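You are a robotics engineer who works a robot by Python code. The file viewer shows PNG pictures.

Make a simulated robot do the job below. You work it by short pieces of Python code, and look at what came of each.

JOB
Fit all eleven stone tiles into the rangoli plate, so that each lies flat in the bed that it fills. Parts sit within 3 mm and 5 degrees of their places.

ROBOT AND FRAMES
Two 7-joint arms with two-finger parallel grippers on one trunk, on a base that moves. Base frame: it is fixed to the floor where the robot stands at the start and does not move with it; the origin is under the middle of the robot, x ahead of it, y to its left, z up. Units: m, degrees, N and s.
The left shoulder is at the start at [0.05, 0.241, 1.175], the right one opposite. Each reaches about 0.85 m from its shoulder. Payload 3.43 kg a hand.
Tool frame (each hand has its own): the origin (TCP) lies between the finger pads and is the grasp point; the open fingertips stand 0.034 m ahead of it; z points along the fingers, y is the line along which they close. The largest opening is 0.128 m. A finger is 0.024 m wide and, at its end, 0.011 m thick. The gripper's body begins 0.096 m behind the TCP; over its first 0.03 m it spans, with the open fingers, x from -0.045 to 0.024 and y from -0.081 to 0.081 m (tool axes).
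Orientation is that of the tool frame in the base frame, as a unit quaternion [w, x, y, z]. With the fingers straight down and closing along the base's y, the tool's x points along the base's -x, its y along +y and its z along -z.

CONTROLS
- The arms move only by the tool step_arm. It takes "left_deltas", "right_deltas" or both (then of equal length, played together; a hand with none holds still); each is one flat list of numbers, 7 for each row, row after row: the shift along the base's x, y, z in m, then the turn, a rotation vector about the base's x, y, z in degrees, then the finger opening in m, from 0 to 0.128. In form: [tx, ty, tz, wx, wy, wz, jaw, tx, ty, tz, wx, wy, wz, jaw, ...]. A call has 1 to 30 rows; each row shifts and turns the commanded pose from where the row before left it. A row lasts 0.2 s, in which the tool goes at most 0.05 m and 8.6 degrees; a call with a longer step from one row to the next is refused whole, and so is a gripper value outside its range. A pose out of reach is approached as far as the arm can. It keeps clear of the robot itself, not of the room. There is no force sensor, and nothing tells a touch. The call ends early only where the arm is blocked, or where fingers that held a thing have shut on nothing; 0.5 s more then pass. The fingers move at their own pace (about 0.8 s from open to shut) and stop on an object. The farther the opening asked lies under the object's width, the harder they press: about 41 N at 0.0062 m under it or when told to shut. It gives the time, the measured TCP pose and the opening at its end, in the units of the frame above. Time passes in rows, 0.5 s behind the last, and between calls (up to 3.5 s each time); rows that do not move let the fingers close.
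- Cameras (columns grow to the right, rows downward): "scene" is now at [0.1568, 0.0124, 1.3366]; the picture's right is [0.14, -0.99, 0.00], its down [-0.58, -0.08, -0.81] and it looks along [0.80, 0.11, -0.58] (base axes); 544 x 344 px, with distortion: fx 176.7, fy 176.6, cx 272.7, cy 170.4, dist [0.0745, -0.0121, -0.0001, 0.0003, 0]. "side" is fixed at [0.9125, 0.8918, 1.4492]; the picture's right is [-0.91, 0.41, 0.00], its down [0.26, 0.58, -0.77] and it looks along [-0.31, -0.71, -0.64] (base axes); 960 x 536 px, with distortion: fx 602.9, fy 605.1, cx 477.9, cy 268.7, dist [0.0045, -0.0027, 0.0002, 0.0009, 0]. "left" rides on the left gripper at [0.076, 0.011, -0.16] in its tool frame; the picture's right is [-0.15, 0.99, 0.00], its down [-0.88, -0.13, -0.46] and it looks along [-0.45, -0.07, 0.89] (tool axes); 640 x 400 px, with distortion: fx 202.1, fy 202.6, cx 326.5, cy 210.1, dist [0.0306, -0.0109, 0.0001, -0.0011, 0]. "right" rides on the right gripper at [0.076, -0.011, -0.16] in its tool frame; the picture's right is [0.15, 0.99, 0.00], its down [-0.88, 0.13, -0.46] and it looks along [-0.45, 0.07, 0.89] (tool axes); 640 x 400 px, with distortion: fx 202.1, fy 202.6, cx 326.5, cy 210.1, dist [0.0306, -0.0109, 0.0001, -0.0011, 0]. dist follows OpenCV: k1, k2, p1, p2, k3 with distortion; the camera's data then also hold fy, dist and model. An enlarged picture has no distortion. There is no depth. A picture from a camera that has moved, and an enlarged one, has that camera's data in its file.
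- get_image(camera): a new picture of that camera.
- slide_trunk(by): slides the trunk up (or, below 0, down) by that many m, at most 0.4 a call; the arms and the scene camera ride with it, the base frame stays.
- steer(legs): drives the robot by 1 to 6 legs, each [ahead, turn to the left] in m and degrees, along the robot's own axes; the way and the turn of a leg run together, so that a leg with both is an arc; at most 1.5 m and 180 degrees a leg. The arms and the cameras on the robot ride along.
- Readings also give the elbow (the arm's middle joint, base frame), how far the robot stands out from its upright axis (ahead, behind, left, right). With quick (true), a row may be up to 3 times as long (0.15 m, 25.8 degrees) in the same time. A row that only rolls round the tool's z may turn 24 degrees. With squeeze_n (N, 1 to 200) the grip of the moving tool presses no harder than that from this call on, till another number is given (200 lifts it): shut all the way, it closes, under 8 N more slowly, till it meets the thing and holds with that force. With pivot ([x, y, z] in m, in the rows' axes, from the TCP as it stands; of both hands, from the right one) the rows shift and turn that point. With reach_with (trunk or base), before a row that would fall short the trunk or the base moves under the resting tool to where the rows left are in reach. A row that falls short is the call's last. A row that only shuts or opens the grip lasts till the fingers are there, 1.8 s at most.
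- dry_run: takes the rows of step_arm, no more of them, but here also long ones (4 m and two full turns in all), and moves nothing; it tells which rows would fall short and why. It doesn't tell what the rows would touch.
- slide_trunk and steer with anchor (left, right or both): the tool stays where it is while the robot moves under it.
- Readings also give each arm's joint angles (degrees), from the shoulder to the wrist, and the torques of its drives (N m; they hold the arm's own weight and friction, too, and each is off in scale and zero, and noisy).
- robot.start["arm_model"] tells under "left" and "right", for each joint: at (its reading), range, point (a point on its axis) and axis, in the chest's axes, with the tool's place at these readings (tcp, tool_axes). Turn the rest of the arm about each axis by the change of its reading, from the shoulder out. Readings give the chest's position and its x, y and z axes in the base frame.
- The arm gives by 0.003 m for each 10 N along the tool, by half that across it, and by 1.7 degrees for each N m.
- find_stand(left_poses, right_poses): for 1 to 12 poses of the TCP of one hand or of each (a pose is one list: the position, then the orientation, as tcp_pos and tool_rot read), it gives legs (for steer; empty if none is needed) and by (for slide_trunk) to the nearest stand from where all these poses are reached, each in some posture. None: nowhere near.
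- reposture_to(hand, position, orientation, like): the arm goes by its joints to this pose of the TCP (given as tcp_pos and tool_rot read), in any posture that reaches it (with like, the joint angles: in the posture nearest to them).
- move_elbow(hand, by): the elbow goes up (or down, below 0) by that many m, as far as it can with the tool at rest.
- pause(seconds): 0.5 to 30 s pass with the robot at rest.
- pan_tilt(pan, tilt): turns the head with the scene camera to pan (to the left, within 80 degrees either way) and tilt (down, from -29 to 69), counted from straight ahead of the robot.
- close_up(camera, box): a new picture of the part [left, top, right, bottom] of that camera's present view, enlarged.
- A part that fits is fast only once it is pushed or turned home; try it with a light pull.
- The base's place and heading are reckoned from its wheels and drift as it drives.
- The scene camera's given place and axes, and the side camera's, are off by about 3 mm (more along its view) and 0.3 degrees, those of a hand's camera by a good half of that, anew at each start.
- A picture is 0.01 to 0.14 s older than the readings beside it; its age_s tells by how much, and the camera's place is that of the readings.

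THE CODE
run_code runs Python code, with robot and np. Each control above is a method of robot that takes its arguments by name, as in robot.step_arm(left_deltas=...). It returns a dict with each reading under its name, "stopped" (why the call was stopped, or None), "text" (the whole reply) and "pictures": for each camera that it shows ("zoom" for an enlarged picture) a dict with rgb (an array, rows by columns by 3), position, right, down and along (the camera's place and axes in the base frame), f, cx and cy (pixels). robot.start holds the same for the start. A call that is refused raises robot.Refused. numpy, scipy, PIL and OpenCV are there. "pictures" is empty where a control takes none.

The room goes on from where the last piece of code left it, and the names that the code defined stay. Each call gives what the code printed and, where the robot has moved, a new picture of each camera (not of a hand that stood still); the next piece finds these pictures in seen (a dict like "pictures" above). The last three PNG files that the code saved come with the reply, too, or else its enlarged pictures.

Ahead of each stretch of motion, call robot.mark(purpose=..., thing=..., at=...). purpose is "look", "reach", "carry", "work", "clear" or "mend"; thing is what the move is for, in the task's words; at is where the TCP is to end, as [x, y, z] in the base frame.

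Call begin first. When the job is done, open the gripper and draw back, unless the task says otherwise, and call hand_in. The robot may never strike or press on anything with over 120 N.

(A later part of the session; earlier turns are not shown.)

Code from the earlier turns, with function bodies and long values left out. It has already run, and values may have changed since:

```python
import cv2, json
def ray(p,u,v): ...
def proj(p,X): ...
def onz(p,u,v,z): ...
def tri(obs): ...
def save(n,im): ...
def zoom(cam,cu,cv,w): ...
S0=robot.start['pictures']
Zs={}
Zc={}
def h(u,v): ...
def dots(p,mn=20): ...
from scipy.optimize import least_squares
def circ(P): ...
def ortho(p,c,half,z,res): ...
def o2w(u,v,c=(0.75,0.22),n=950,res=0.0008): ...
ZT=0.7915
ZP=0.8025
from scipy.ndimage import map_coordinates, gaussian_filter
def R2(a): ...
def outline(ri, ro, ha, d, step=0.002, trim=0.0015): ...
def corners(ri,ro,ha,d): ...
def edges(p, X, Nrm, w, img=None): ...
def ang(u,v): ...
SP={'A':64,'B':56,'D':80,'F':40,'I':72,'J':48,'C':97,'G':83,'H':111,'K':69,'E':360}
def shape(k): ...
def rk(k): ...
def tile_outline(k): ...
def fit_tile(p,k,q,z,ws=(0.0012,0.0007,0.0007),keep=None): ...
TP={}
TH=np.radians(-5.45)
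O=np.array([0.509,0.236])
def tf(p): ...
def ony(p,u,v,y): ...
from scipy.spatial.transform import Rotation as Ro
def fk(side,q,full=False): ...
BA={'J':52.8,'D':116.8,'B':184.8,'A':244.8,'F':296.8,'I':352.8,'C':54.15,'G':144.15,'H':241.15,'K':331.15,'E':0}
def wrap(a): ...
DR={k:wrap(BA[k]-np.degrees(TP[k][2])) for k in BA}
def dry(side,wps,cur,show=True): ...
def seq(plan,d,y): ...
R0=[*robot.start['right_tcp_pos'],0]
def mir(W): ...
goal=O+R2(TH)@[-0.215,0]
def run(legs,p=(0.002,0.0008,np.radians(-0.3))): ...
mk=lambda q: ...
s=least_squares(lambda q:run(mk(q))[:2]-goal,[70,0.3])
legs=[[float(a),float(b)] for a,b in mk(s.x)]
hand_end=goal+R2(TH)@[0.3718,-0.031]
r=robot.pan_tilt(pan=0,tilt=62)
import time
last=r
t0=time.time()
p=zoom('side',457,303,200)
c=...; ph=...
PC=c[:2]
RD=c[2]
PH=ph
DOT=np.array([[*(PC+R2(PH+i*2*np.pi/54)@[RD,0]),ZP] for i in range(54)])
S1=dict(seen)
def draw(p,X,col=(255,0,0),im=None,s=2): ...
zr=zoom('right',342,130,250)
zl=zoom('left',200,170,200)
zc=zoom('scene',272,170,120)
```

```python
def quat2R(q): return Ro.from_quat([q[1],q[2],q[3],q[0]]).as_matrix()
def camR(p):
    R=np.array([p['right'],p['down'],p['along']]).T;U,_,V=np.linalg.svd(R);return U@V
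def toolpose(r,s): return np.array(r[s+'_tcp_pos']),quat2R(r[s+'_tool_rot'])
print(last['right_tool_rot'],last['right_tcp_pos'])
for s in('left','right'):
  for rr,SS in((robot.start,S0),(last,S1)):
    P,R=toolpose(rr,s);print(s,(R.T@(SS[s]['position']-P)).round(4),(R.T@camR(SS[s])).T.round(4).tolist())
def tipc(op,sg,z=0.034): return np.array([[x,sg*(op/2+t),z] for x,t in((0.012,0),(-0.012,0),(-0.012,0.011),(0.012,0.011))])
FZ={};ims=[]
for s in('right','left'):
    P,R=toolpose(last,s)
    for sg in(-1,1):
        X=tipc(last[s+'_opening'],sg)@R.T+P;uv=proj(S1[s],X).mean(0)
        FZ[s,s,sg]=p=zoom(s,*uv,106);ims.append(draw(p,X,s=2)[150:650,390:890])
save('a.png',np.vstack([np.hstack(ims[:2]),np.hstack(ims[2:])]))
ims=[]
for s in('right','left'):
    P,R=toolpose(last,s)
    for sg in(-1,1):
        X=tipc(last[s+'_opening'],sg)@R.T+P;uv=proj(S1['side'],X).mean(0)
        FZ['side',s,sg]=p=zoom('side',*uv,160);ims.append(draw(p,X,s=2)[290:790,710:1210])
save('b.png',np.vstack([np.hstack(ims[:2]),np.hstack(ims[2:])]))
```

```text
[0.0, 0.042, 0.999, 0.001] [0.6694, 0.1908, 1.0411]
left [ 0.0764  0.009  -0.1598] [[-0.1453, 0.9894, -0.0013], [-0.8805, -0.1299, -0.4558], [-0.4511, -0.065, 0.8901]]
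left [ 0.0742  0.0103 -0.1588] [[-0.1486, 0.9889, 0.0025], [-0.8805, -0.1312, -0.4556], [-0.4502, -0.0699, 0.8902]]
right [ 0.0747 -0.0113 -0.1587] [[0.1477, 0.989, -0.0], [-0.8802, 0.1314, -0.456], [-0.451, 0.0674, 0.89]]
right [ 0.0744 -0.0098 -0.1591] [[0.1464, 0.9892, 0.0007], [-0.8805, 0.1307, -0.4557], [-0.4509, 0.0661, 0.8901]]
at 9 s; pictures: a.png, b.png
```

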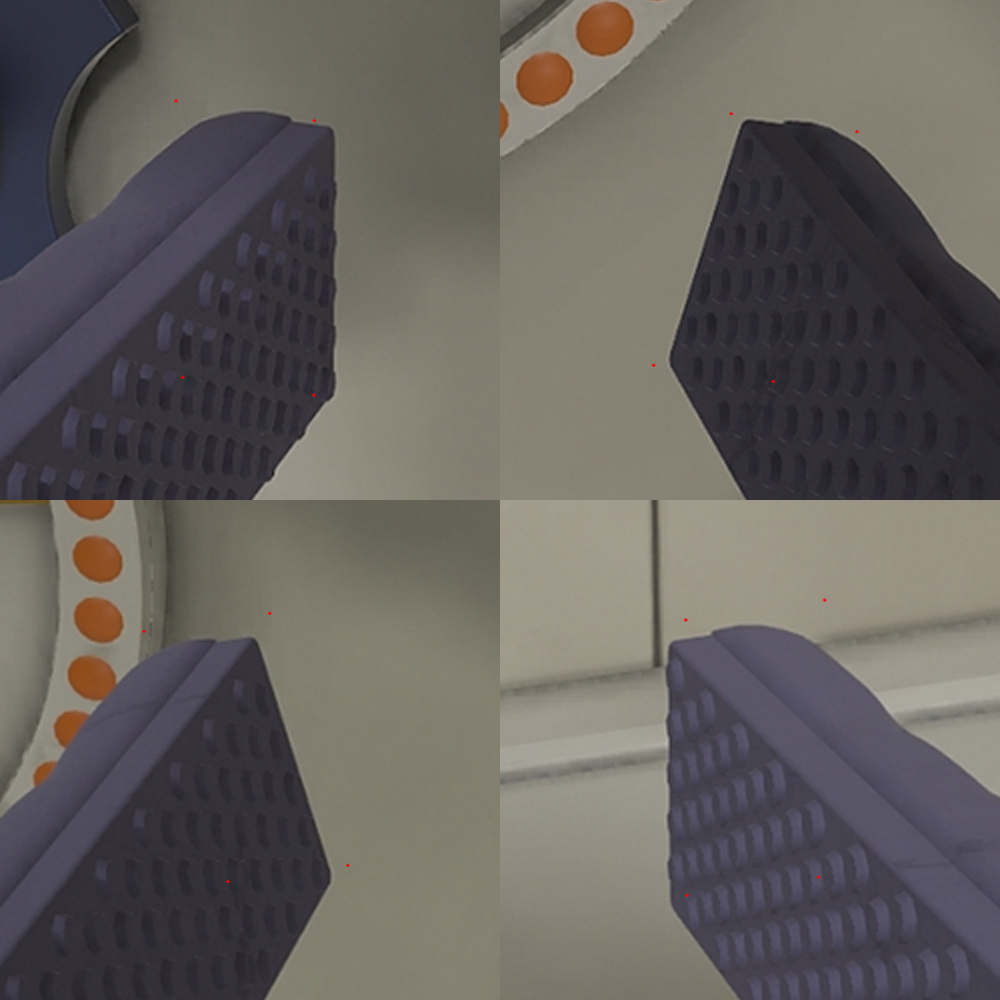

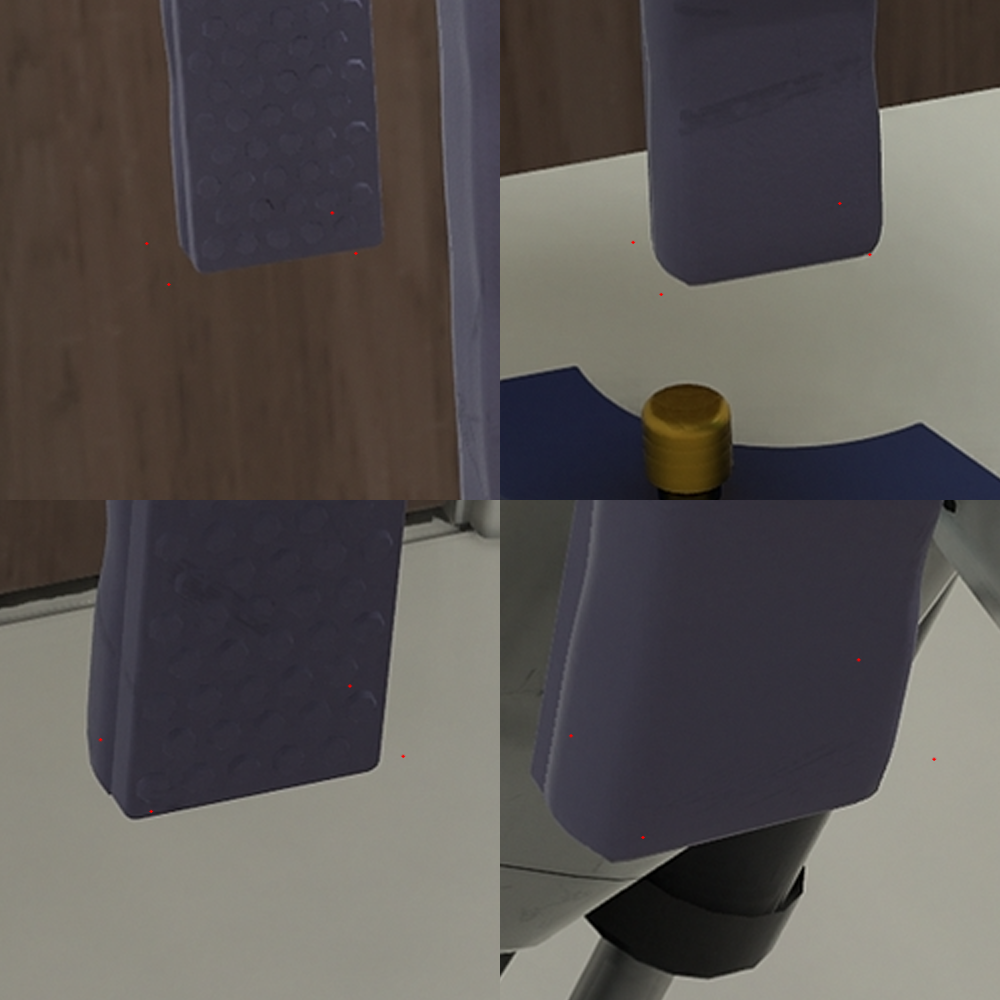

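```python
tips={('right',-1):[(334,126),(333,399)],('right',1):[(245,119),(169,360)],('left',-1):[(256,136),(332,380)],('left',1):[(171,142),(171,405)]}
RCT={'right':np.array([[0.147,0.9891,0],[-0.8804,0.1309,-0.4558],[-0.4508,0.067,0.8901]]),'left':np.array([[-0.147,0.9891,0],[-0.8804,-0.1309,-0.4558],[-0.4508,-0.067,0.8901]])}
for s in RCT: U,_,V=np.linalg.svd(RCT[s]);RCT[s]=U@V
CT={}
for s in RCT:
    def f(c):
        e=[]
        for sg in(-1,1):
            p=FZ[s,s,sg];X=(tipc(0.128,sg)[:2]-c)@RCT[s].T
            uv=p['f']*X[:,:2]/X[:,2:]+[p['cx'],p['cy']]
            e+=list((uv-np.array([h(u+390,v+150) for u,v in tips[s,sg]])).ravel())
        return e
    so=least_squares(f,[0.076,0,-0.16]);CT[s]=so.x;print(s,so.x.round(4),np.round(so.fun,1))
def tool_from_cam(p,s):
    Rt=camR(p)@RCT[s];return np.array(p['position'])-Rt@CT[s],Rt
def dots2(p):
    im=gaussian_filter(p['rgb'].astype(float),(0.7,0.7,0));R_,G_,B_=im[...,0],im[...,1],im[...,2]
    sc=(R_-G_)/(R_+G_+B_+10)
    m=((sc>0.11)&(G_>B_)).astype(np.uint8);m=cv2.morphologyEx(m,cv2.MORPH_OPEN,np.ones((3,3),np.uint8))
    n,l,st,c=cv2.connectedComponentsWithStats(m);out=[];A=[]
    H,W=m.shape
    for i in range(1,n):
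        x,y,w,hh,a=st[i]
        if a<25 or x==0 or y==0 or x+w==W or y+hh==H: continue
        X=onz(p,*c[i],ZP);J=np.array([onz(p,c[i][0]+1,c[i][1],ZP)-X,onz(p,c[i][0],c[i][1]+1,ZP)-X])[:,:2].T
        yy,xx=np.nonzero(l[y:y+hh,x:x+w]==i);C=J@np.cov(xx,yy)@J.T;ev=4*np.sqrt(np.abs(np.linalg.eigvalsh(C)))
        if ev[0]>0.008 and ev[1]<0.0115 and ev[0]/ev[1]>0.9: out.append(c[i])
    return np.array(out)
def fit_plate(p,q0,tilt=False,zfix=False):
    # q: x,y,z,yaw(rel. to side-camera model),rx,ry
    D=dots2(p);q=np.r_[q0[:4],0,0]
    P=np.array([onz(p,*d,q[2]) for d in D]);c=least_squares(lambda c:np.hypot(*(P[:,:2]-c).T)-RD,q[:2],loss='cauchy',f_scale=0.001).x
    ok=abs(np.hypot(*(P[:,:2]-c).T)-RD)<0.004;P=P[ok];D=D[ok]
    a=np.arctan2(P[:,1]-c[1],P[:,0]-c[0])-PH-q[3];a-=np.angle(np.exp(54j*a).mean())/54
    idx=np.round(a/(2*np.pi/54));t=PH+idx*2*np.pi/54;L=np.c_[RD*np.cos(t),RD*np.sin(t),0*t]
    def f(q):
        X=Ro.from_rotvec([q[4],q[5],0]).apply(Ro.from_rotvec([0,0,q[3]]).apply(L))+q[:3]
        return np.r_[(proj(p,X)-D).ravel(),q[4:]*(1 if tilt else 1e5),(q[2]-q0[2])*(1e6 if zfix else 0)]
    q[:2]=c;s=least_squares(f,q,loss='soft_l1',f_scale=0.3,x_scale=[1,1,1,10,10,10])
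    return s.x,len(D),float(np.median(abs(s.fun)))
def fm(q): return np.r_[np.array(q[:3])*1e3,np.degrees(q[3:])].round(2).tolist()
for n,pp,y0 in(('side',Zs['plate'],0),('scene0',Zc['plate'],0.5),('r',zr,1.3),('l',zl,1.3),('sc',zc,1.3)):
    for tl in(False,True):
        q,nn,e=fit_plate(pp,[*PC,ZP,np.radians(y0)],tl);print(n,fm(q),nn,round(e,2))
for s,pp in(('right',zr),('left',zl)):
    P,R=tool_from_cam(pp,s);print(s,P.round(4),last[s+'_tcp_pos'],R.round(4).tolist())
q,_,_=fit_plate(zr,[*PC,ZP,0.02],True)
t=np.radians(np.arange(0,360,0.25));rr=np.arange(0.028,0.110,0.0001)
L=np.stack([rr[:,None]*np.cos(t),rr[:,None]*np.sin(t),np.zeros((len(rr),len(t)))],-1).reshape(-1,3)
X=Ro.from_rotvec([q[4],q[5],0]).apply(Ro.from_rotvec([0,0,q[3]]).apply(L))+q[:3]
uv=proj(zr,X).astype(np.float32).reshape(len(rr),len(t),2)
pol=cv2.remap(zr['rgb'],uv[...,0],uv[...,1],cv2.INTER_CUBIC);save('a.png',pol)
g=pol.astype(float);g=(g[...,0]-g[...,2])/g.sum(2)
for rows,A in(((200,350),(5.65,102.65,185.65,296.65)),((500,720),(28.8,76.8,156.8,212.8,276.8,316.8))):
    for a in A:
        i=np.arange(int(a*4)-14,int(a*4)+15);w=np.clip(g[rows[0]:rows[1],i].mean(0)-0.1,0,0.15);print(a,round((w*i).sum()/w.sum()/4,2))
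```

```text
right [ 0.0746 -0.0115 -0.1594] [ 0.6 -1.2  0.1 -0.8  0.2 -1.3 -1.   3.6]
left [ 0.0755  0.0111 -0.1583] [-0.3 -2.9  0.9  0.6 -0.6 -1.5  0.1  3.9]
side [650.59, 220.82, 802.31, 0.0, -0.0, 0.0] 54 0.09
side [650.52, 220.64, 802.13, -0.01, -0.03, 0.04] 54 0.04
scene0 [650.65, 221.29, 803.34, 0.51, 0.0, -0.0] 47 0.16
scene0 [651.33, 221.62, 802.61, 0.51, 0.04, -0.2] 47 0.06
r [651.84, 217.43, 796.86, 0.96, 0.0, 0.0] 54 0.08
r [651.86, 217.37, 796.84, 0.97, 0.23, 0.09] 54 0.06
l [652.13, 214.26, 798.84, 1.13, -0.0, 0.0] 45 0.07
l [652.16, 214.07, 798.51, 1.12, -0.11, 0.07] 45 0.05
sc [655.7, 221.07, 800.94, 1.31, 0.0, -0.0] 36 0.09
sc [655.75, 220.91, 800.65, 1.41, 0.25, -0.22] 36 0.06
right [0.6697 0.1923 1.0408] [0.6694, 0.1908, 1.0411] [[-0.9964, 0.0845, 0.0001], [0.0845, 0.9964, 0.0013], [0.0001, 0.0013, -1.0]]
left [0.6469 0.5237 1.1044] [0.6458, 0.5251, 1.1039] [[-0.9967, 0.0816, -0.0007], [0.0816, 0.9967, -0.0024], [0.0005, -0.0025, -1.0]]
code15:54: RuntimeWarning: invalid value encountered in divide
  g=pol.astype(float);g=(g[...,0]-g[...,2])/g.sum(2)
5.65 5.5
102.65 nan
185.65 185.72
296.65 296.28
28.8 28.61
76.8 76.84
156.8 156.8
212.8 212.59
276.8 276.37
316.8 316.53
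at 9 s; pictures: a.png
```

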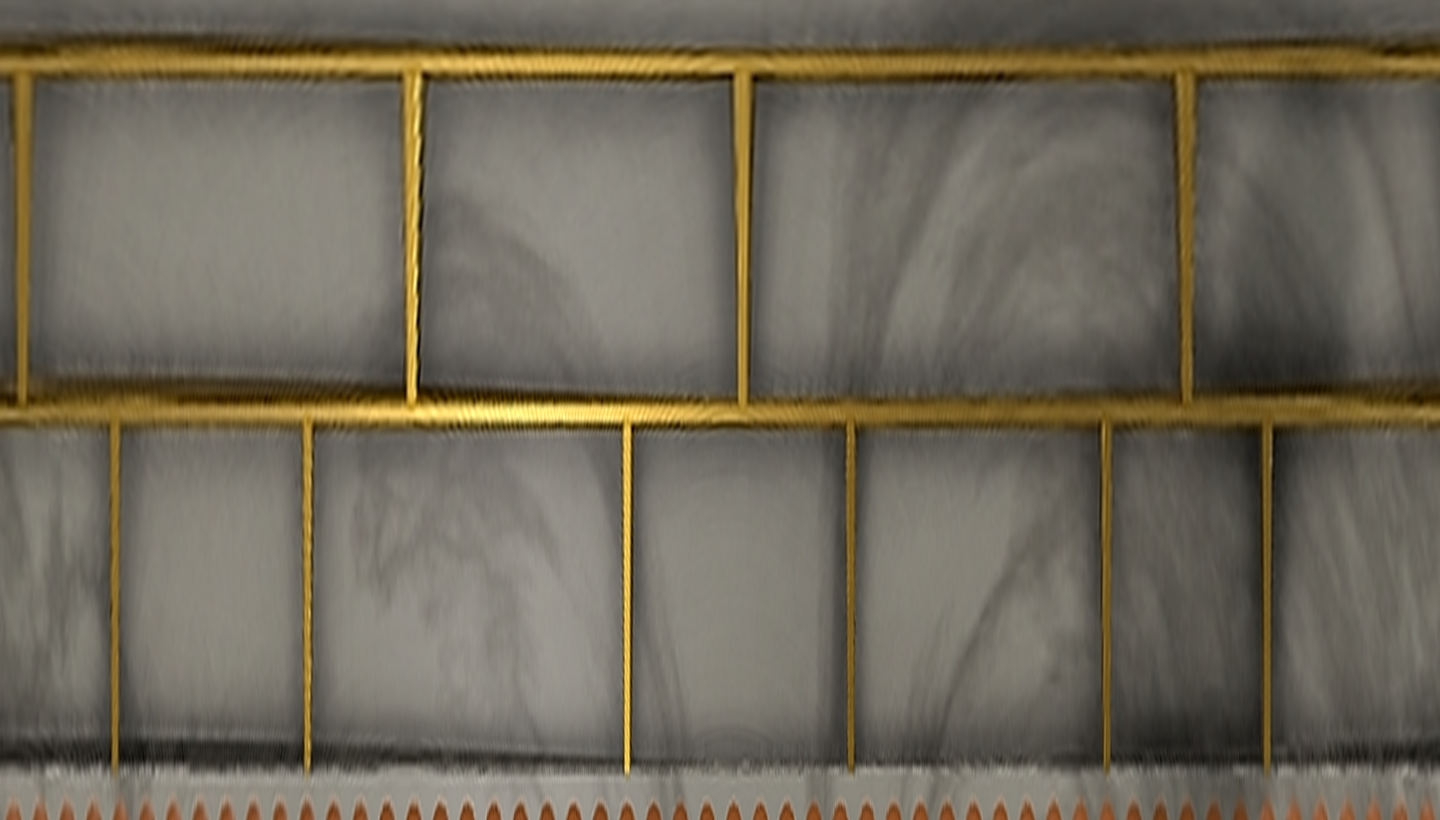

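```python
def rel(p,q):
    # camera expressed in the plate's frame (q = plate pose as this camera sees it)
    Rp=(Ro.from_rotvec([q[4],q[5],0])*Ro.from_rotvec([0,0,q[3]])).as_matrix()
    o=dict(p);o['position']=Rp.T@(np.array(p['position'])-q[:3])
    for a in('right','down','along'): o[a]=Rp.T@np.array(p[a])
    return o
QS=fit_plate(Zs['plate'],[*PC,ZP,0],True)[0]
st={'right':[(384,243),(199,274)],'left':[(380,268),(128,321)]}
for s,pp in(('right',zr),('left',zl)):
  for tl in (True,False):
    q=fit_plate(pp,[*PC,ZP,0.02],tl)[0]
    P,R=tool_from_cam(rel(pp,q),s)
    for i in range(2):
        u,v=tips[s,-1][i];a,b=st[s][i]
        X,e=tri([(rel(FZ[s,s,-1],q),*h(u+390,v+150)),(rel(FZ['side',s,-1],QS),*h(a+710,b+290))])
        print(s,tl,(X*1e3).round(1),np.round(e[0]*1e3,2),((P+R@tipc(0.128,-1)[i])*1e3).round(1))
print(rel(Zs['plate'],QS)['position'])
```

```text
right True [ -0.6 -87.6 208.3] 0.06 [ -1.3 -86.9 210.3]
right True [ 23.1 -89.7 208.4] 0.36 [ 22.5 -89.3 210.3]
right False [ -0.6 -88.3 208.1] 0.34 [ -1.  -87.8 209.9]
right False [ 23.2 -90.4 208.2] 0.62 [ 22.9 -90.2 209.9]
left True [-17.  245.8 271.1] 0.01 [-18.  246.6 272.5]
left True [  6.4 243.4 270.9] 0.05 [  5.9 244.2 272.6]
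left False [-16.8 246.5 271.4] 0.21 [-17.5 247.  271.8]
left False [  6.6 244.  271.2] 0.18 [  6.3 244.5 271.7]
[0.26141    0.67081442 0.64765711]
at 9 s; pictures: none, as the robot has not moved
```

```python
for s,sc in(('right',1.009),('left',1.0065)):
    T=np.array([0,0,0.034]);CT[s]=T+(CT[s]-T)*sc
print(CT)
BA={'J':52.65,'D':116.65,'B':184.65,'A':244.65,'F':296.65,'I':352.65,'C':54.1,'G':144.1,'H':241.1,'K':331.1,'E':0}
QO=np.array([0.6513,0.2158,0.7992,np.radians(1.05)])
def w2o(q): return np.r_[QO[:2]+R2(QO[3])@(q[:2]-PC),q[2]+QO[3]]
TO={k:w2o(v) for k,v in TP.items()}
def bed(k,Q=None):
    Q=QO if Q is None else Q;a=np.radians(BA[k])+Q[3];return np.r_[Q[:2]+R2(a)@[rk(k),0],a]
ZTO=QO[2]-0.011;ZG=ZTO+0.0025+0.034;ZH=ZG+0.02
CMD={'right':np.array([0.6693,0.1909,1.0412,-4.8]),'left':np.array([0.6455,0.5252,1.104,-4.7])};JAW={'right':0.128,'left':0.128}
def path(pts,psi0,psi1,rad=0.03,vmax=0.04,turn=(0.0,1.0),nmin=2,amax=0.012):
    pts=[np.array(p,float) for p in pts];D=[pts[0]]
    for i in range(1,len(pts)-1):
        a,b,c=pts[i-1:i+2];l1=np.linalg.norm(b-a);l2=np.linalg.norm(c-b)
        r1=min(rad,l1*(0.6 if i==1 else 0.5));r2=min(rad,l2*(0.6 if i==len(pts)-2 else 0.5))
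        p0=b+(a-b)/l1*r1;p2=b+(c-b)/l2*r2
        D+=[(1-t)**2*p0+2*t*(1-t)*b+t*t*p2 for t in np.linspace(0,1,20)]
    D=np.array(D+[pts[-1]]);S=np.r_[0,np.cumsum(np.linalg.norm(np.diff(D,axis=0),axis=1))]+np.arange(len(D))*1e-12
    def trap(t,e):
        t=np.clip(t,0,1);v=1/(1-e)
        return np.where(t<e,v*t*t/2/e,np.where(t>1-e,1-v*(1-t)**2/2/e,v*(t-e/2)))
    for n in range(nmin,61):
        t=np.linspace(0,1,n+1);s=trap(t,0.4)*S[-1]
        ps=psi0+(psi1-psi0)*trap((t-turn[0])/(turn[1]-turn[0]),0.1)
        ds=np.diff(s)
        if ds.max()<=vmax and abs(np.diff(np.r_[0,ds,0])).max()<=amax and abs(np.diff(ps)).max()<=8.5: break
    return np.c_[np.stack([np.interp(s,S,D[:,i]) for i in range(3)],-1),ps]
def rows_of(W,jaw):
    d=np.diff(W,axis=0);jaw=np.broadcast_to(jaw,len(d))
    return [float(x) for r,j in zip(d,jaw) for x in (r[0],r[1],r[2],0,0,r[3],j)]
def psi_of(r,s):
    R=quat2R(r[s+'_tool_rot']);return np.degrees(np.arctan2(-R[1,0],-R[0,0]))
def play(moves,**kw):
    global last
    n=max(len(W)-1 for W,j in moves.values());args={}
    for s,(W,j) in moves.items():
        j=np.broadcast_to(j,len(W)-1);pad=n-(len(W)-1)
        args[s+'_deltas']=rows_of(np.vstack([W]+[W[-1:]]*pad),np.r_[j,[j[-1]]*pad])
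    last=r=robot.step_arm(**args,**kw)
    for s,(W,j) in moves.items():
        CMD[s]=W[-1].copy();JAW[s]=float(np.atleast_1d(j)[-1])
        print(s,'n',n,'t',r['time'],'cmd',CMD[s].round(4),'err mm',((np.array(r[s+'_tcp_pos'])-CMD[s][:3])*1e3).round(1),'psi %.1f'%psi_of(r,s),'open',r[s+'_opening'],'q',r[s+'_joint angles'],'tq',r[s+'_joint torques'],'chest',r['chest position'])
    extra=[l for l in r['text'].split('\n') if l.split(':')[0] not in robot.start]
    if r['stopped'] or extra: print('STOPPED',r['stopped'],extra)
    return r
def mark(p,thing,at): robot.mark(purpose=p,thing=thing,at=[float(x) for x in at[:3]])
NAME={'E':'round centre stone tile'};NAME.update({k:('outer' if k in 'ABDFIJ' else 'inner')+' stone tile (%d degree arc)'%SP[k] for k in SP if k!='E'})
def seqO(plan):
    W=[]
    for k,ps in plan:
        a=TO[k][:2];b=bed(k)[:2]
        W+=[[*a,0.87,ps],[*a,ZG,ps],[*a,0.872,ps],[*b,0.872,ps+DR[k]],[*b,0.836,ps+DR[k]]]
    return W
print(dry('right',seqO([('E',-4.8),('F',-5),('D',-5),('G',15),('H',35)]),CMD['right'])['text'])
print({k:v.round(4) for k,v in TO.items()},ZG)
s='right';k='E';c=CMD[s]
W=path([c[:3],[*TO[k][:2],ZH+0.05],[*TO[k][:2],ZH]],c[3],c[3],rad=0.06)
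mark('reach',NAME[k],[*TO[k][:2],ZG])
r=play({s:(W,np.interp(np.arange(len(W)-1),[0,len(W)-5],[0.12,0.034]))})
```

```text
{'right': array([ 0.07523319, -0.01156296, -0.16110964]), 'left': array([ 0.07599013,  0.01114239, -0.15950722])}
every row is in reach
{'A': array([ 0.9318,  0.3846, -0.2869]), 'B': array([ 0.857 ,  0.3941, -0.2251]), 'C': array([ 0.8875,  0.2368, -0.1315]), 'D': array([0.8806, 0.1168, 1.4076]), 'E': array([0.8444, 0.0303, 0.0183]), 'F': array([ 0.8284, -0.0544, -1.3926]), 'G': array([ 0.7178, -0.0024, -1.9069]), 'H': array([0.5992, 0.0068, 0.9009]), 'I': array([0.7242, 0.4804, 1.5499]), 'J': array([ 0.5952,  0.4251, -1.4537]), 'K': array([0.5841, 0.4996, 1.7292])} 0.8247
right n 14 t 12.5 cmd [ 0.8444  0.0303  0.8447 -4.8   ] err mm [ 1.2 -0.3 -0.5] psi -4.7 open 0.0343 q [79.1, 27.1, -89.4, 69.8, -97.6, 82.6, -137.0] tq [13.18, 1.04, 5.93, 0.76, -0.02, -0.11, -0.06] chest [0.3017, 0.2513, 1.1746]
STOPPED None ["right joints allow a turn about the tool's z of: [310.0, -30.0]"]
at 12 s; pictures: scene, right, side
```

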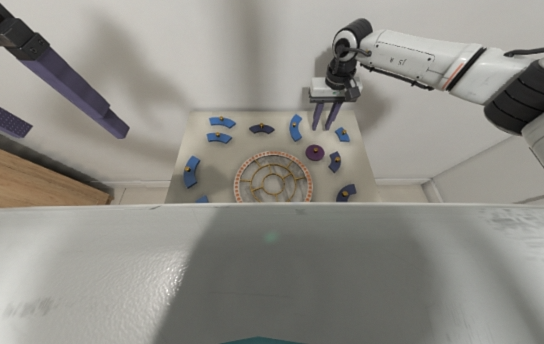

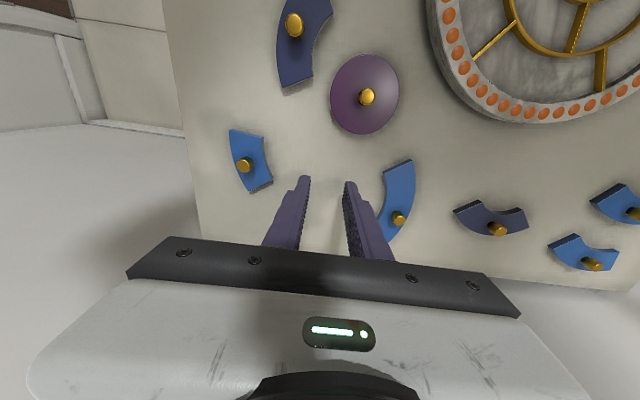

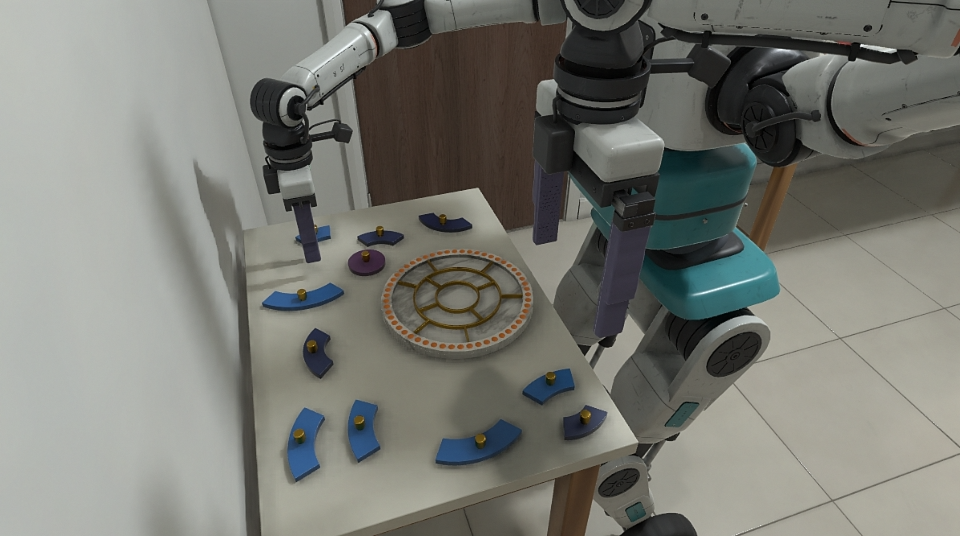

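```python
S2=dict(seen)
def zbox(cam,pic,X,m=1.12,wmin=None):
    W,H={'side':(960,536),'scene':(544,344),'left':(640,400),'right':(640,400)}[cam]
    uv=proj(pic,X);uv[:,0]=uv[:,0].clip(0,W);uv[:,1]=uv[:,1].clip(0,H);lo=uv.min(0);hi=uv.max(0);c=(lo+hi)/2
    w=min(W-1,max((hi[0]-lo[0])*m,(hi[1]-lo[1])*m*W/H,wmin or W/6));hh=w*H/W
    c=np.clip(c,[w/2,hh/2],[W-w/2-0.01,H-hh/2-0.01])
    return zoom(cam,c[0],c[1],w)
def tileR(q): return (Ro.from_rotvec([q[4],q[5],0])*Ro.from_rotvec([0,0,q[3]])).as_matrix()
def finger_mask(p,s,op,tool=None):
    P,R=tool if tool is not None else tool_from_cam(p,s);m=np.zeros(p['rgb'].shape[:2],np.uint8)
    for sg in(-1,1):
        for z0,z1,t in((0.035,-0.0,0.012),(0.004,-0.09,0.018)):
            X=np.array([[x,sg*(op/2+y),z] for x in(-0.013,0.013) for y in(-0.001,t) for z in(z0,z1)])@R.T+P
            cv2.fillConvexPoly(m,cv2.convexHull(proj(p,X).astype(np.int32)),1)
    return m
SH={}
def fit3(p,k,q0,mask=None,ws=(0.003,0.0015,0.0008,0.0006),free=(0,1,2,3),show=None,shape_free=False):
    q=np.r_[q0,np.zeros(6)][:6].astype(float);sh=np.array(SH.get(k,shape(k)),float)
    img=gaussian_filter(p['rgb'].astype(float),(0.7,0.7,0));H,W=img.shape[:2]
    free=[i for i in free if not(k=='E' and i==3)]
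    def ol(sh):
        if k=='E':
            t=np.arange(100)*2*np.pi/100;n=np.stack([np.cos(t),np.sin(t)],-1);return n*sh[1],n
        P,N=outline(*sh);return P-[rk(k),0],N
    for w in ws:
        P0,N0=ol(sh);R=tileR(q);N=np.c_[N0,0*N0[:,0]]@R.T;X=np.c_[P0,0*P0[:,0]]@R.T+q[:3]
        V=np.array(p['position'])-X;face=(V*N).sum(1)/V[:,2]
        zz=np.where(face>0,-0.0077,-0.0003);X=np.c_[P0,zz]@R.T+q[:3]
        m=np.zeros((H,W),np.uint8) if mask is None else mask.copy()
        t=np.arange(16)*np.pi/8;K=np.vstack([np.c_[0.008*np.cos(t),0.008*np.sin(t),0*t+z] for z in(0,0.017)])@R.T+q[:3]
        cv2.fillConvexPoly(m,cv2.convexHull(proj(p,K).astype(np.int32)),1)
        ok=np.ones(len(X),bool)
        for o in(-w,0,w):
            uv=proj(p,X+o*N);ok&=(uv[:,0]>2)&(uv[:,0]<W-3)&(uv[:,1]>2)&(uv[:,1]<H-3)
            ok&=m[uv[:,1].astype(int).clip(0,H-1),uv[:,0].astype(int).clip(0,W-1)]==0
        off,g=edges(p,X,N,w,img);M=X+off[:,None]*N
        Tn=np.cross(R[:,2],N);PN=np.cross(Tn,np.array(p['position'])-M);PN/=np.linalg.norm(PN,axis=1)[:,None]
        sf=([1] if k=='E' else [0,1,2,3]) if shape_free else []
        def f(x):
            qq=q.copy();qq[free]=x[:len(free)];s2=sh.copy();s2[sf]=x[len(free):]
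            return ((np.c_[ol(s2)[0],zz]@tileR(qq).T+qq[:3]-M)*PN).sum(1)[ok]
        so=least_squares(f,np.r_[q[free],sh[sf]],loss='cauchy',f_scale=max(0.0001,w/6),x_scale='jac');q[free]=so.x[:len(free)];sh[sf]=so.x[len(free):]
    if show:
        im=draw(p,M[ok],(255,255,0));save(show,draw(p,np.c_[ol(sh)[0],0*zz]@tileR(q).T+q[:3],im=im))
    info=(int(ok.sum()),round(float(np.median(abs(so.fun)))*1e3,3),round(float((abs(so.fun)<0.0002).mean()),2))
    return (q,info,sh) if shape_free else (q,info)
def tile_pts(k,q,z): 
    P=tile_outline(k)[0]@R2(q[2]).T+q[:2];return np.c_[P,np.full(len(P),z)]
pa=robot.close_up(camera='side',box=[230,170,650,500])['pictures']['zoom']
TP['E']=np.r_[onz(S2['side'],366,254,0.808)[:2],0]
for k in TP:
    q,i=fit3(pa,k,[*TP[k][:2],ZT,TP[k][2]],free=(0,1,3));print(k,((q[:2]-TP[k][:2])*1e3).round(1),np.degrees(q[3]-TP[k][2]).round(1),i)
    if k=='E': TP[k]=np.r_[q[:2],0]
TO['E']=w2o(TP['E']);print(TO['E'])
s='right'
for k,n in(('E','a.png'),('F','b.png'),('C','c.png')):
    p=zbox(s,S2[s],tile_pts(k,TO[k],ZTO),1.25)
    q,i=fit3(p,k,[*TO[k][:2],ZTO,TO[k][2]],show=n);print(k,fm(q),i,TO[k])
    q,i,sh=fit3(p,k,[*q[:2],ZTO,q[3]],free=(0,1,3),shape_free=True);print(k,fm(q),i,sh*[1e3,1e3,360/np.pi,1e3])
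print(tool_from_cam(p,s))
p=zbox(s,S2[s],DOT);q,n,e=fit_plate(p,QO);print(fm(q),n,e)
```

```text
A [ 0.2 -0. ] 0.1 (97, 0.28, 0.36)
B [ 0.3 -0. ] 0.3 (97, 0.28, 0.36)
C [-0.  -0.1] 0.0 (97, 0.242, 0.44)
D [ 0.  -0.3] -0.1 (92, 0.295, 0.28)
E [ 0.3 -3.2] 0.0 (98, 0.285, 0.37)
F [ 1.1 -0.8] -0.2 (85, 0.306, 0.44)
G [ 0.5 -0.4] -0.4 (90, 0.319, 0.32)
H [ 0.  -0.1] 0.1 (89, 0.125, 0.57)
I [0.3 0.3] 0.0 (93, 0.252, 0.38)
J [0.3 0.1] -0.2 (89, 0.291, 0.35)
K [-0.3  0.2] 0.7 (91, 0.19, 0.52)
[0.76061496 0.05974071 0.01832596]
E [761.01, 59.86, 786.81, 1.05, 0.0, 0.0] (100, 0.051, 0.8) [0.76061496 0.05974071 0.01832596]
E [761.07, 59.63, 788.2, 1.05, 0.0, 0.0] (100, 0.051, 0.8) [  0.          31.99490908 360.           0.        ]
F [830.59, -56.1, 782.59, -79.45, 0.0, 0.0] (92, 0.067, 0.77) [ 0.82843464 -0.05439255 -1.3926044 ]
code6:20: RuntimeWarning: invalid value encountered in arcsin
  a=ha-np.arcsin(d/r)-trim/r
F [831.93, -58.42, 788.2, -78.31, 0.0, 0.0] (88, 0.075, 0.7) [68.27222395 98.1928283  42.3622518   0.9161311 ]
C [886.83, 235.01, 788.28, -7.76, 0.0, 0.0] (90, 0.049, 0.73) [ 0.88746142  0.23678896 -0.13145272]
C [885.98, 235.17, 788.2, -7.68, 0.0, 0.0] (91, 0.035, 0.92) [37.22001932 67.70229564 97.30863207  2.82227339]
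(array([0.84594366, 0.03028059, 0.84291127]), array([[-0.996658  ,  0.08167956, -0.00113318],
       [ 0.08167814,  0.99665798,  0.00124874],
       [ 0.00123139,  0.00115201, -0.99999858]]))
[651.22, 214.01, 797.7, 1.09, 0.0, 0.0] 18 0.062038663059453825
at 12 s; pictures: a.png, b.png, c.png
```

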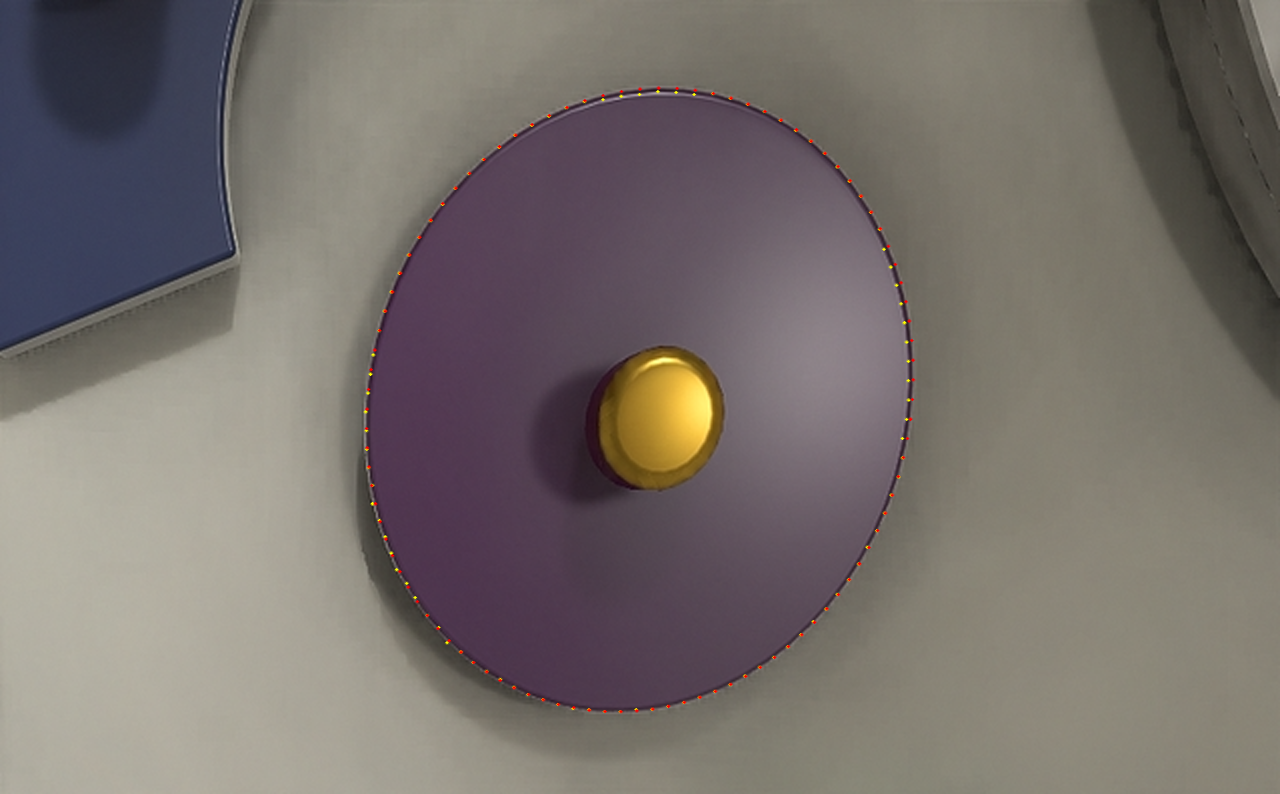

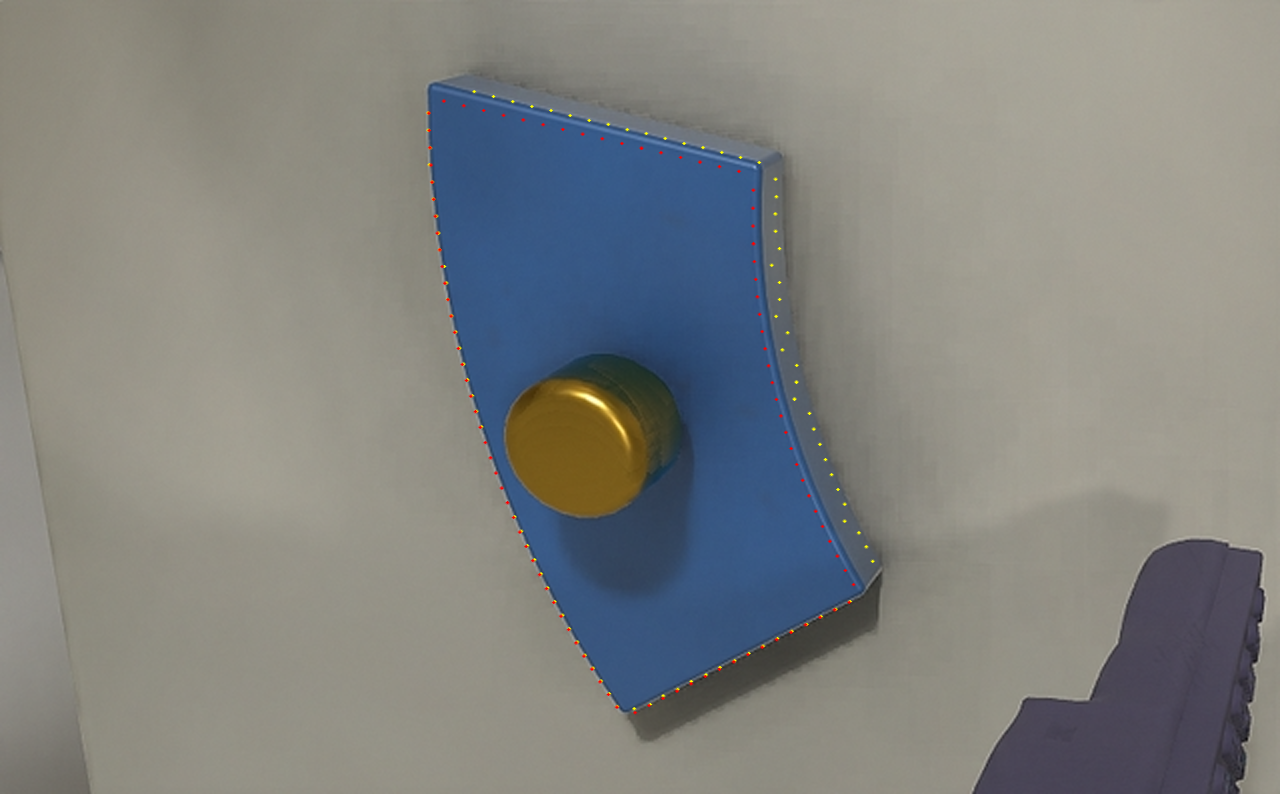

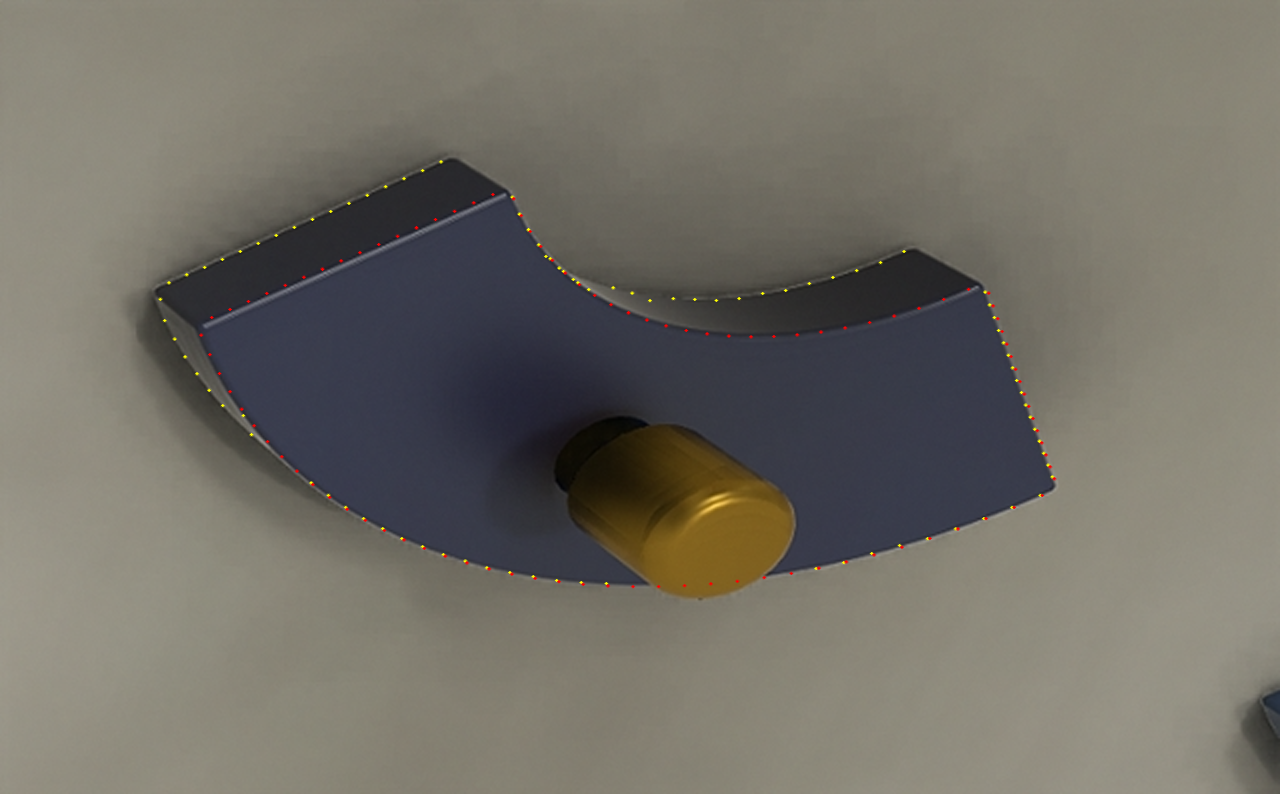

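```python
def shape(k):
    if k=='E': return (0,0.0321,np.pi,0)
    return ((0.0714,0.1038) if k in 'ABDFIJ' else (0.03655,0.0670))+(np.radians(SP[k]/2),0.0022)
def edges_in(p,X,Nrm,w,img):
    s=np.linspace(-w,w,41)
    uv=proj(p,(X[:,None,:]+s[None,:,None]*Nrm[:,None,:]).reshape(-1,3))
    V=np.stack([map_coordinates(img[...,c],[uv[:,1],uv[:,0]],order=3,mode='nearest',prefilter=False) for c in range(3)],-1).reshape(len(X),41,-1)
    g=np.linalg.norm(np.gradient(V,axis=1),axis=2)
    pk=(g[:,1:-1]>=g[:,:-2])&(g[:,1:-1]>=g[:,2:])&(g[:,1:-1]>0.25*g.max(1)[:,None])
    off=np.zeros(len(X));good=pk.any(1)
    for j in np.nonzero(good)[0]:
        I=np.nonzero(pk[j])[0]+1;I=I[s[I]<s[I[0]]+0.0008];i=I[g[j,I].argmax()]
        den=g[j,i-1]-2*g[j,i]+g[j,i+1];off[j]=s[i]+(0.5*(g[j,i-1]-g[j,i+1])/den if den<0 else 0)*(s[1]-s[0])
    return off,good
def fit3(p,k,q0,mask=None,ws=(0.004,0.002,0.001,0.0007),free=(0,1,2,3),show=None,R0=None):
    q=np.r_[q0,np.zeros(6)][:6].astype(float)
    img=gaussian_filter(p['rgb'].astype(float),(0.4,0.4,0));H,W=img.shape[:2]
    free=[i for i in free if not(k=='E' and i==3)];P0,N0=tile_outline(k);L=np.c_[P0,np.full(len(P0),-0.0002)]
    for w in ws:
        R=tileR(q);N=np.c_[N0,0*N0[:,0]]@R.T;X=L@R.T+q[:3]
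        m=np.zeros((H,W),np.uint8) if mask is None else mask.copy()
        t=np.arange(16)*np.pi/8;K=np.vstack([np.c_[0.008*np.cos(t),0.008*np.sin(t),0*t+z] for z in(0,0.017)])@R.T+q[:3]
        cv2.fillConvexPoly(m,cv2.convexHull(proj(p,K).astype(np.int32)),1)
        off,ok=edges_in(p,X,N,w,img);M=X+off[:,None]*N
        for o in(-w,0,w):
            uv=proj(p,X+o*N);ok&=(uv[:,0]>2)&(uv[:,0]<W-3)&(uv[:,1]>2)&(uv[:,1]<H-3)
            ok&=m[uv[:,1].astype(int).clip(0,H-1),uv[:,0].astype(int).clip(0,W-1)]==0
        Tn=np.cross(R[:,2],N);PN=np.cross(Tn,np.array(p['position'])-M);PN/=np.linalg.norm(PN,axis=1)[:,None]
        fr=free if w<0.003 else [i for i in free if i in(0,1,3)]
        def f(x):
            qq=q.copy();qq[fr]=x
            return ((L@tileR(qq).T+qq[:3]-M)*PN).sum(1)[ok]
        so=least_squares(f,q[fr],loss='soft_l1' if w>0.0015 else 'cauchy',f_scale=max(0.0002,w/6),x_scale='jac');q[fr]=so.x
    if show:
        im=draw(p,M[ok],(255,255,0));t=np.arange(16)*np.pi/8
        save(show,draw(p,np.vstack([L,np.c_[0.007*np.cos(t),0.007*np.sin(t),0*t+0.0155]])@tileR(q).T+q[:3],im=im))
    return q,(int(ok.sum()),round(float(np.median(abs(so.fun)))*1e3,3),round(float((abs(so.fun)<0.0003).mean()),2))
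s='right'
for k in 'EFCG':
    p=zbox(s,S2[s],tile_pts(k,TO[k],ZTO),1.25)
    q,i=fit3(p,k,[*TO[k][:2],ZTO,TO[k][2]]);print(k,fm(q),i,TO[k])
k='E';c=CMD[s];tg=[0.7603,0.0601,ZH]
W=path([c[:3],(c[:3]+tg)/2+[0,0,0.006],tg],c[3],c[3],rad=0.06)
mark('reach',NAME[k],[*tg[:2],ZG])
r=play({s:(W,0.034)})
def look_pick(s,k,show='a.png'):
    pic=robot.get_image(camera=s)['pictures'][s]
    P,R=tool_from_cam(pic,s);sh=P-CMD[s][:3]
    q0=np.r_[TO[k][:2]+sh[:2],ZTO+sh[2],TO[k][2]]
    p=zbox(s,pic,tile_pts(k,q0[[0,1,3]],q0[2]),1.2);m=finger_mask(p,s,last[s+'_opening'])
    q,i=fit3(p,k,q0,m,show=show);q2,i2=fit3(p,k,q0,m,free=(0,1,3))
    tip=P+R[:,2]*0.034
    print('tool-cmd',(sh*1e3).round(1),'tilt',np.degrees(R[:2,2]).round(2));print(k,'tile-tip',((q[:3]-tip)*1e3).round(2),'yaw %.2f (model %.2f)'%(np.degrees(q[3]),np.degrees(TO[k][2])),i,'| z fixed',((q2[:3]-tip)*1e3).round(2),i2)
    return q,q2,tip
q,q2,tip=look_pick(s,k)
p=zbox(s,r['pictures'][s] if s in r['pictures'] else robot.get_image(camera=s)['pictures'][s],DOT);qq,n,e=fit_plate(p,QO);print(fm(qq),n,e,fm(q))
```

```text
E [761.04, 59.72, 787.27, 1.05, 0.0, 0.0] (101, 0.041, 0.85) [0.76061496 0.05974071 0.01832596]
F [828.47, -54.02, 787.32, -79.84, 0.0, 0.0] (92, 0.028, 0.89) [ 0.82843464 -0.05439255 -1.3926044 ]
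C [887.4, 236.27, 787.22, -7.52, 0.0, 0.0] (90, 0.068, 1.0) [ 0.88746142  0.23678896 -0.13145272]
G [718.54, -2.56, 786.96, -109.02, 0.0, 0.0] (71, 0.017, 1.0) [ 0.7178051  -0.00238445 -1.90692729]
right n 6 t 13.9 cmd [ 0.7603  0.0601  0.8447 -4.8   ] err mm [ 1.9 -0.2  0.8] psi -4.6 open 0.0343 q [77.9, 35.0, -90.6, 94.7, -100.6, 83.4, -119.7] tq [11.22, 0.78, 6.53, 0.29, 0.13, 0.0, -0.11] chest [0.3017, 0.2513, 1.1746]
STOPPED None ["right joints allow a turn about the tool's z of: [310.0, -50.0]"]
tool-cmd [ 2.9 -0.5 -0.3] tilt [ 0.12 -0.09]
E tile-tip [ -1.26   0.6  -22.75] yaw 1.05 (model 1.05) (64, 0.094, 0.84) | z fixed [ -1.41   0.64 -22.5 ] (64, 0.037, 0.84)
[652.68, 214.86, 797.94, 0.98, 0.0, 0.0] 31 0.10428394726758938 [761.99, 60.11, 787.7, 1.05, 0.0, 0.0]
at 14 s; pictures: scene, right, side, a.png
```

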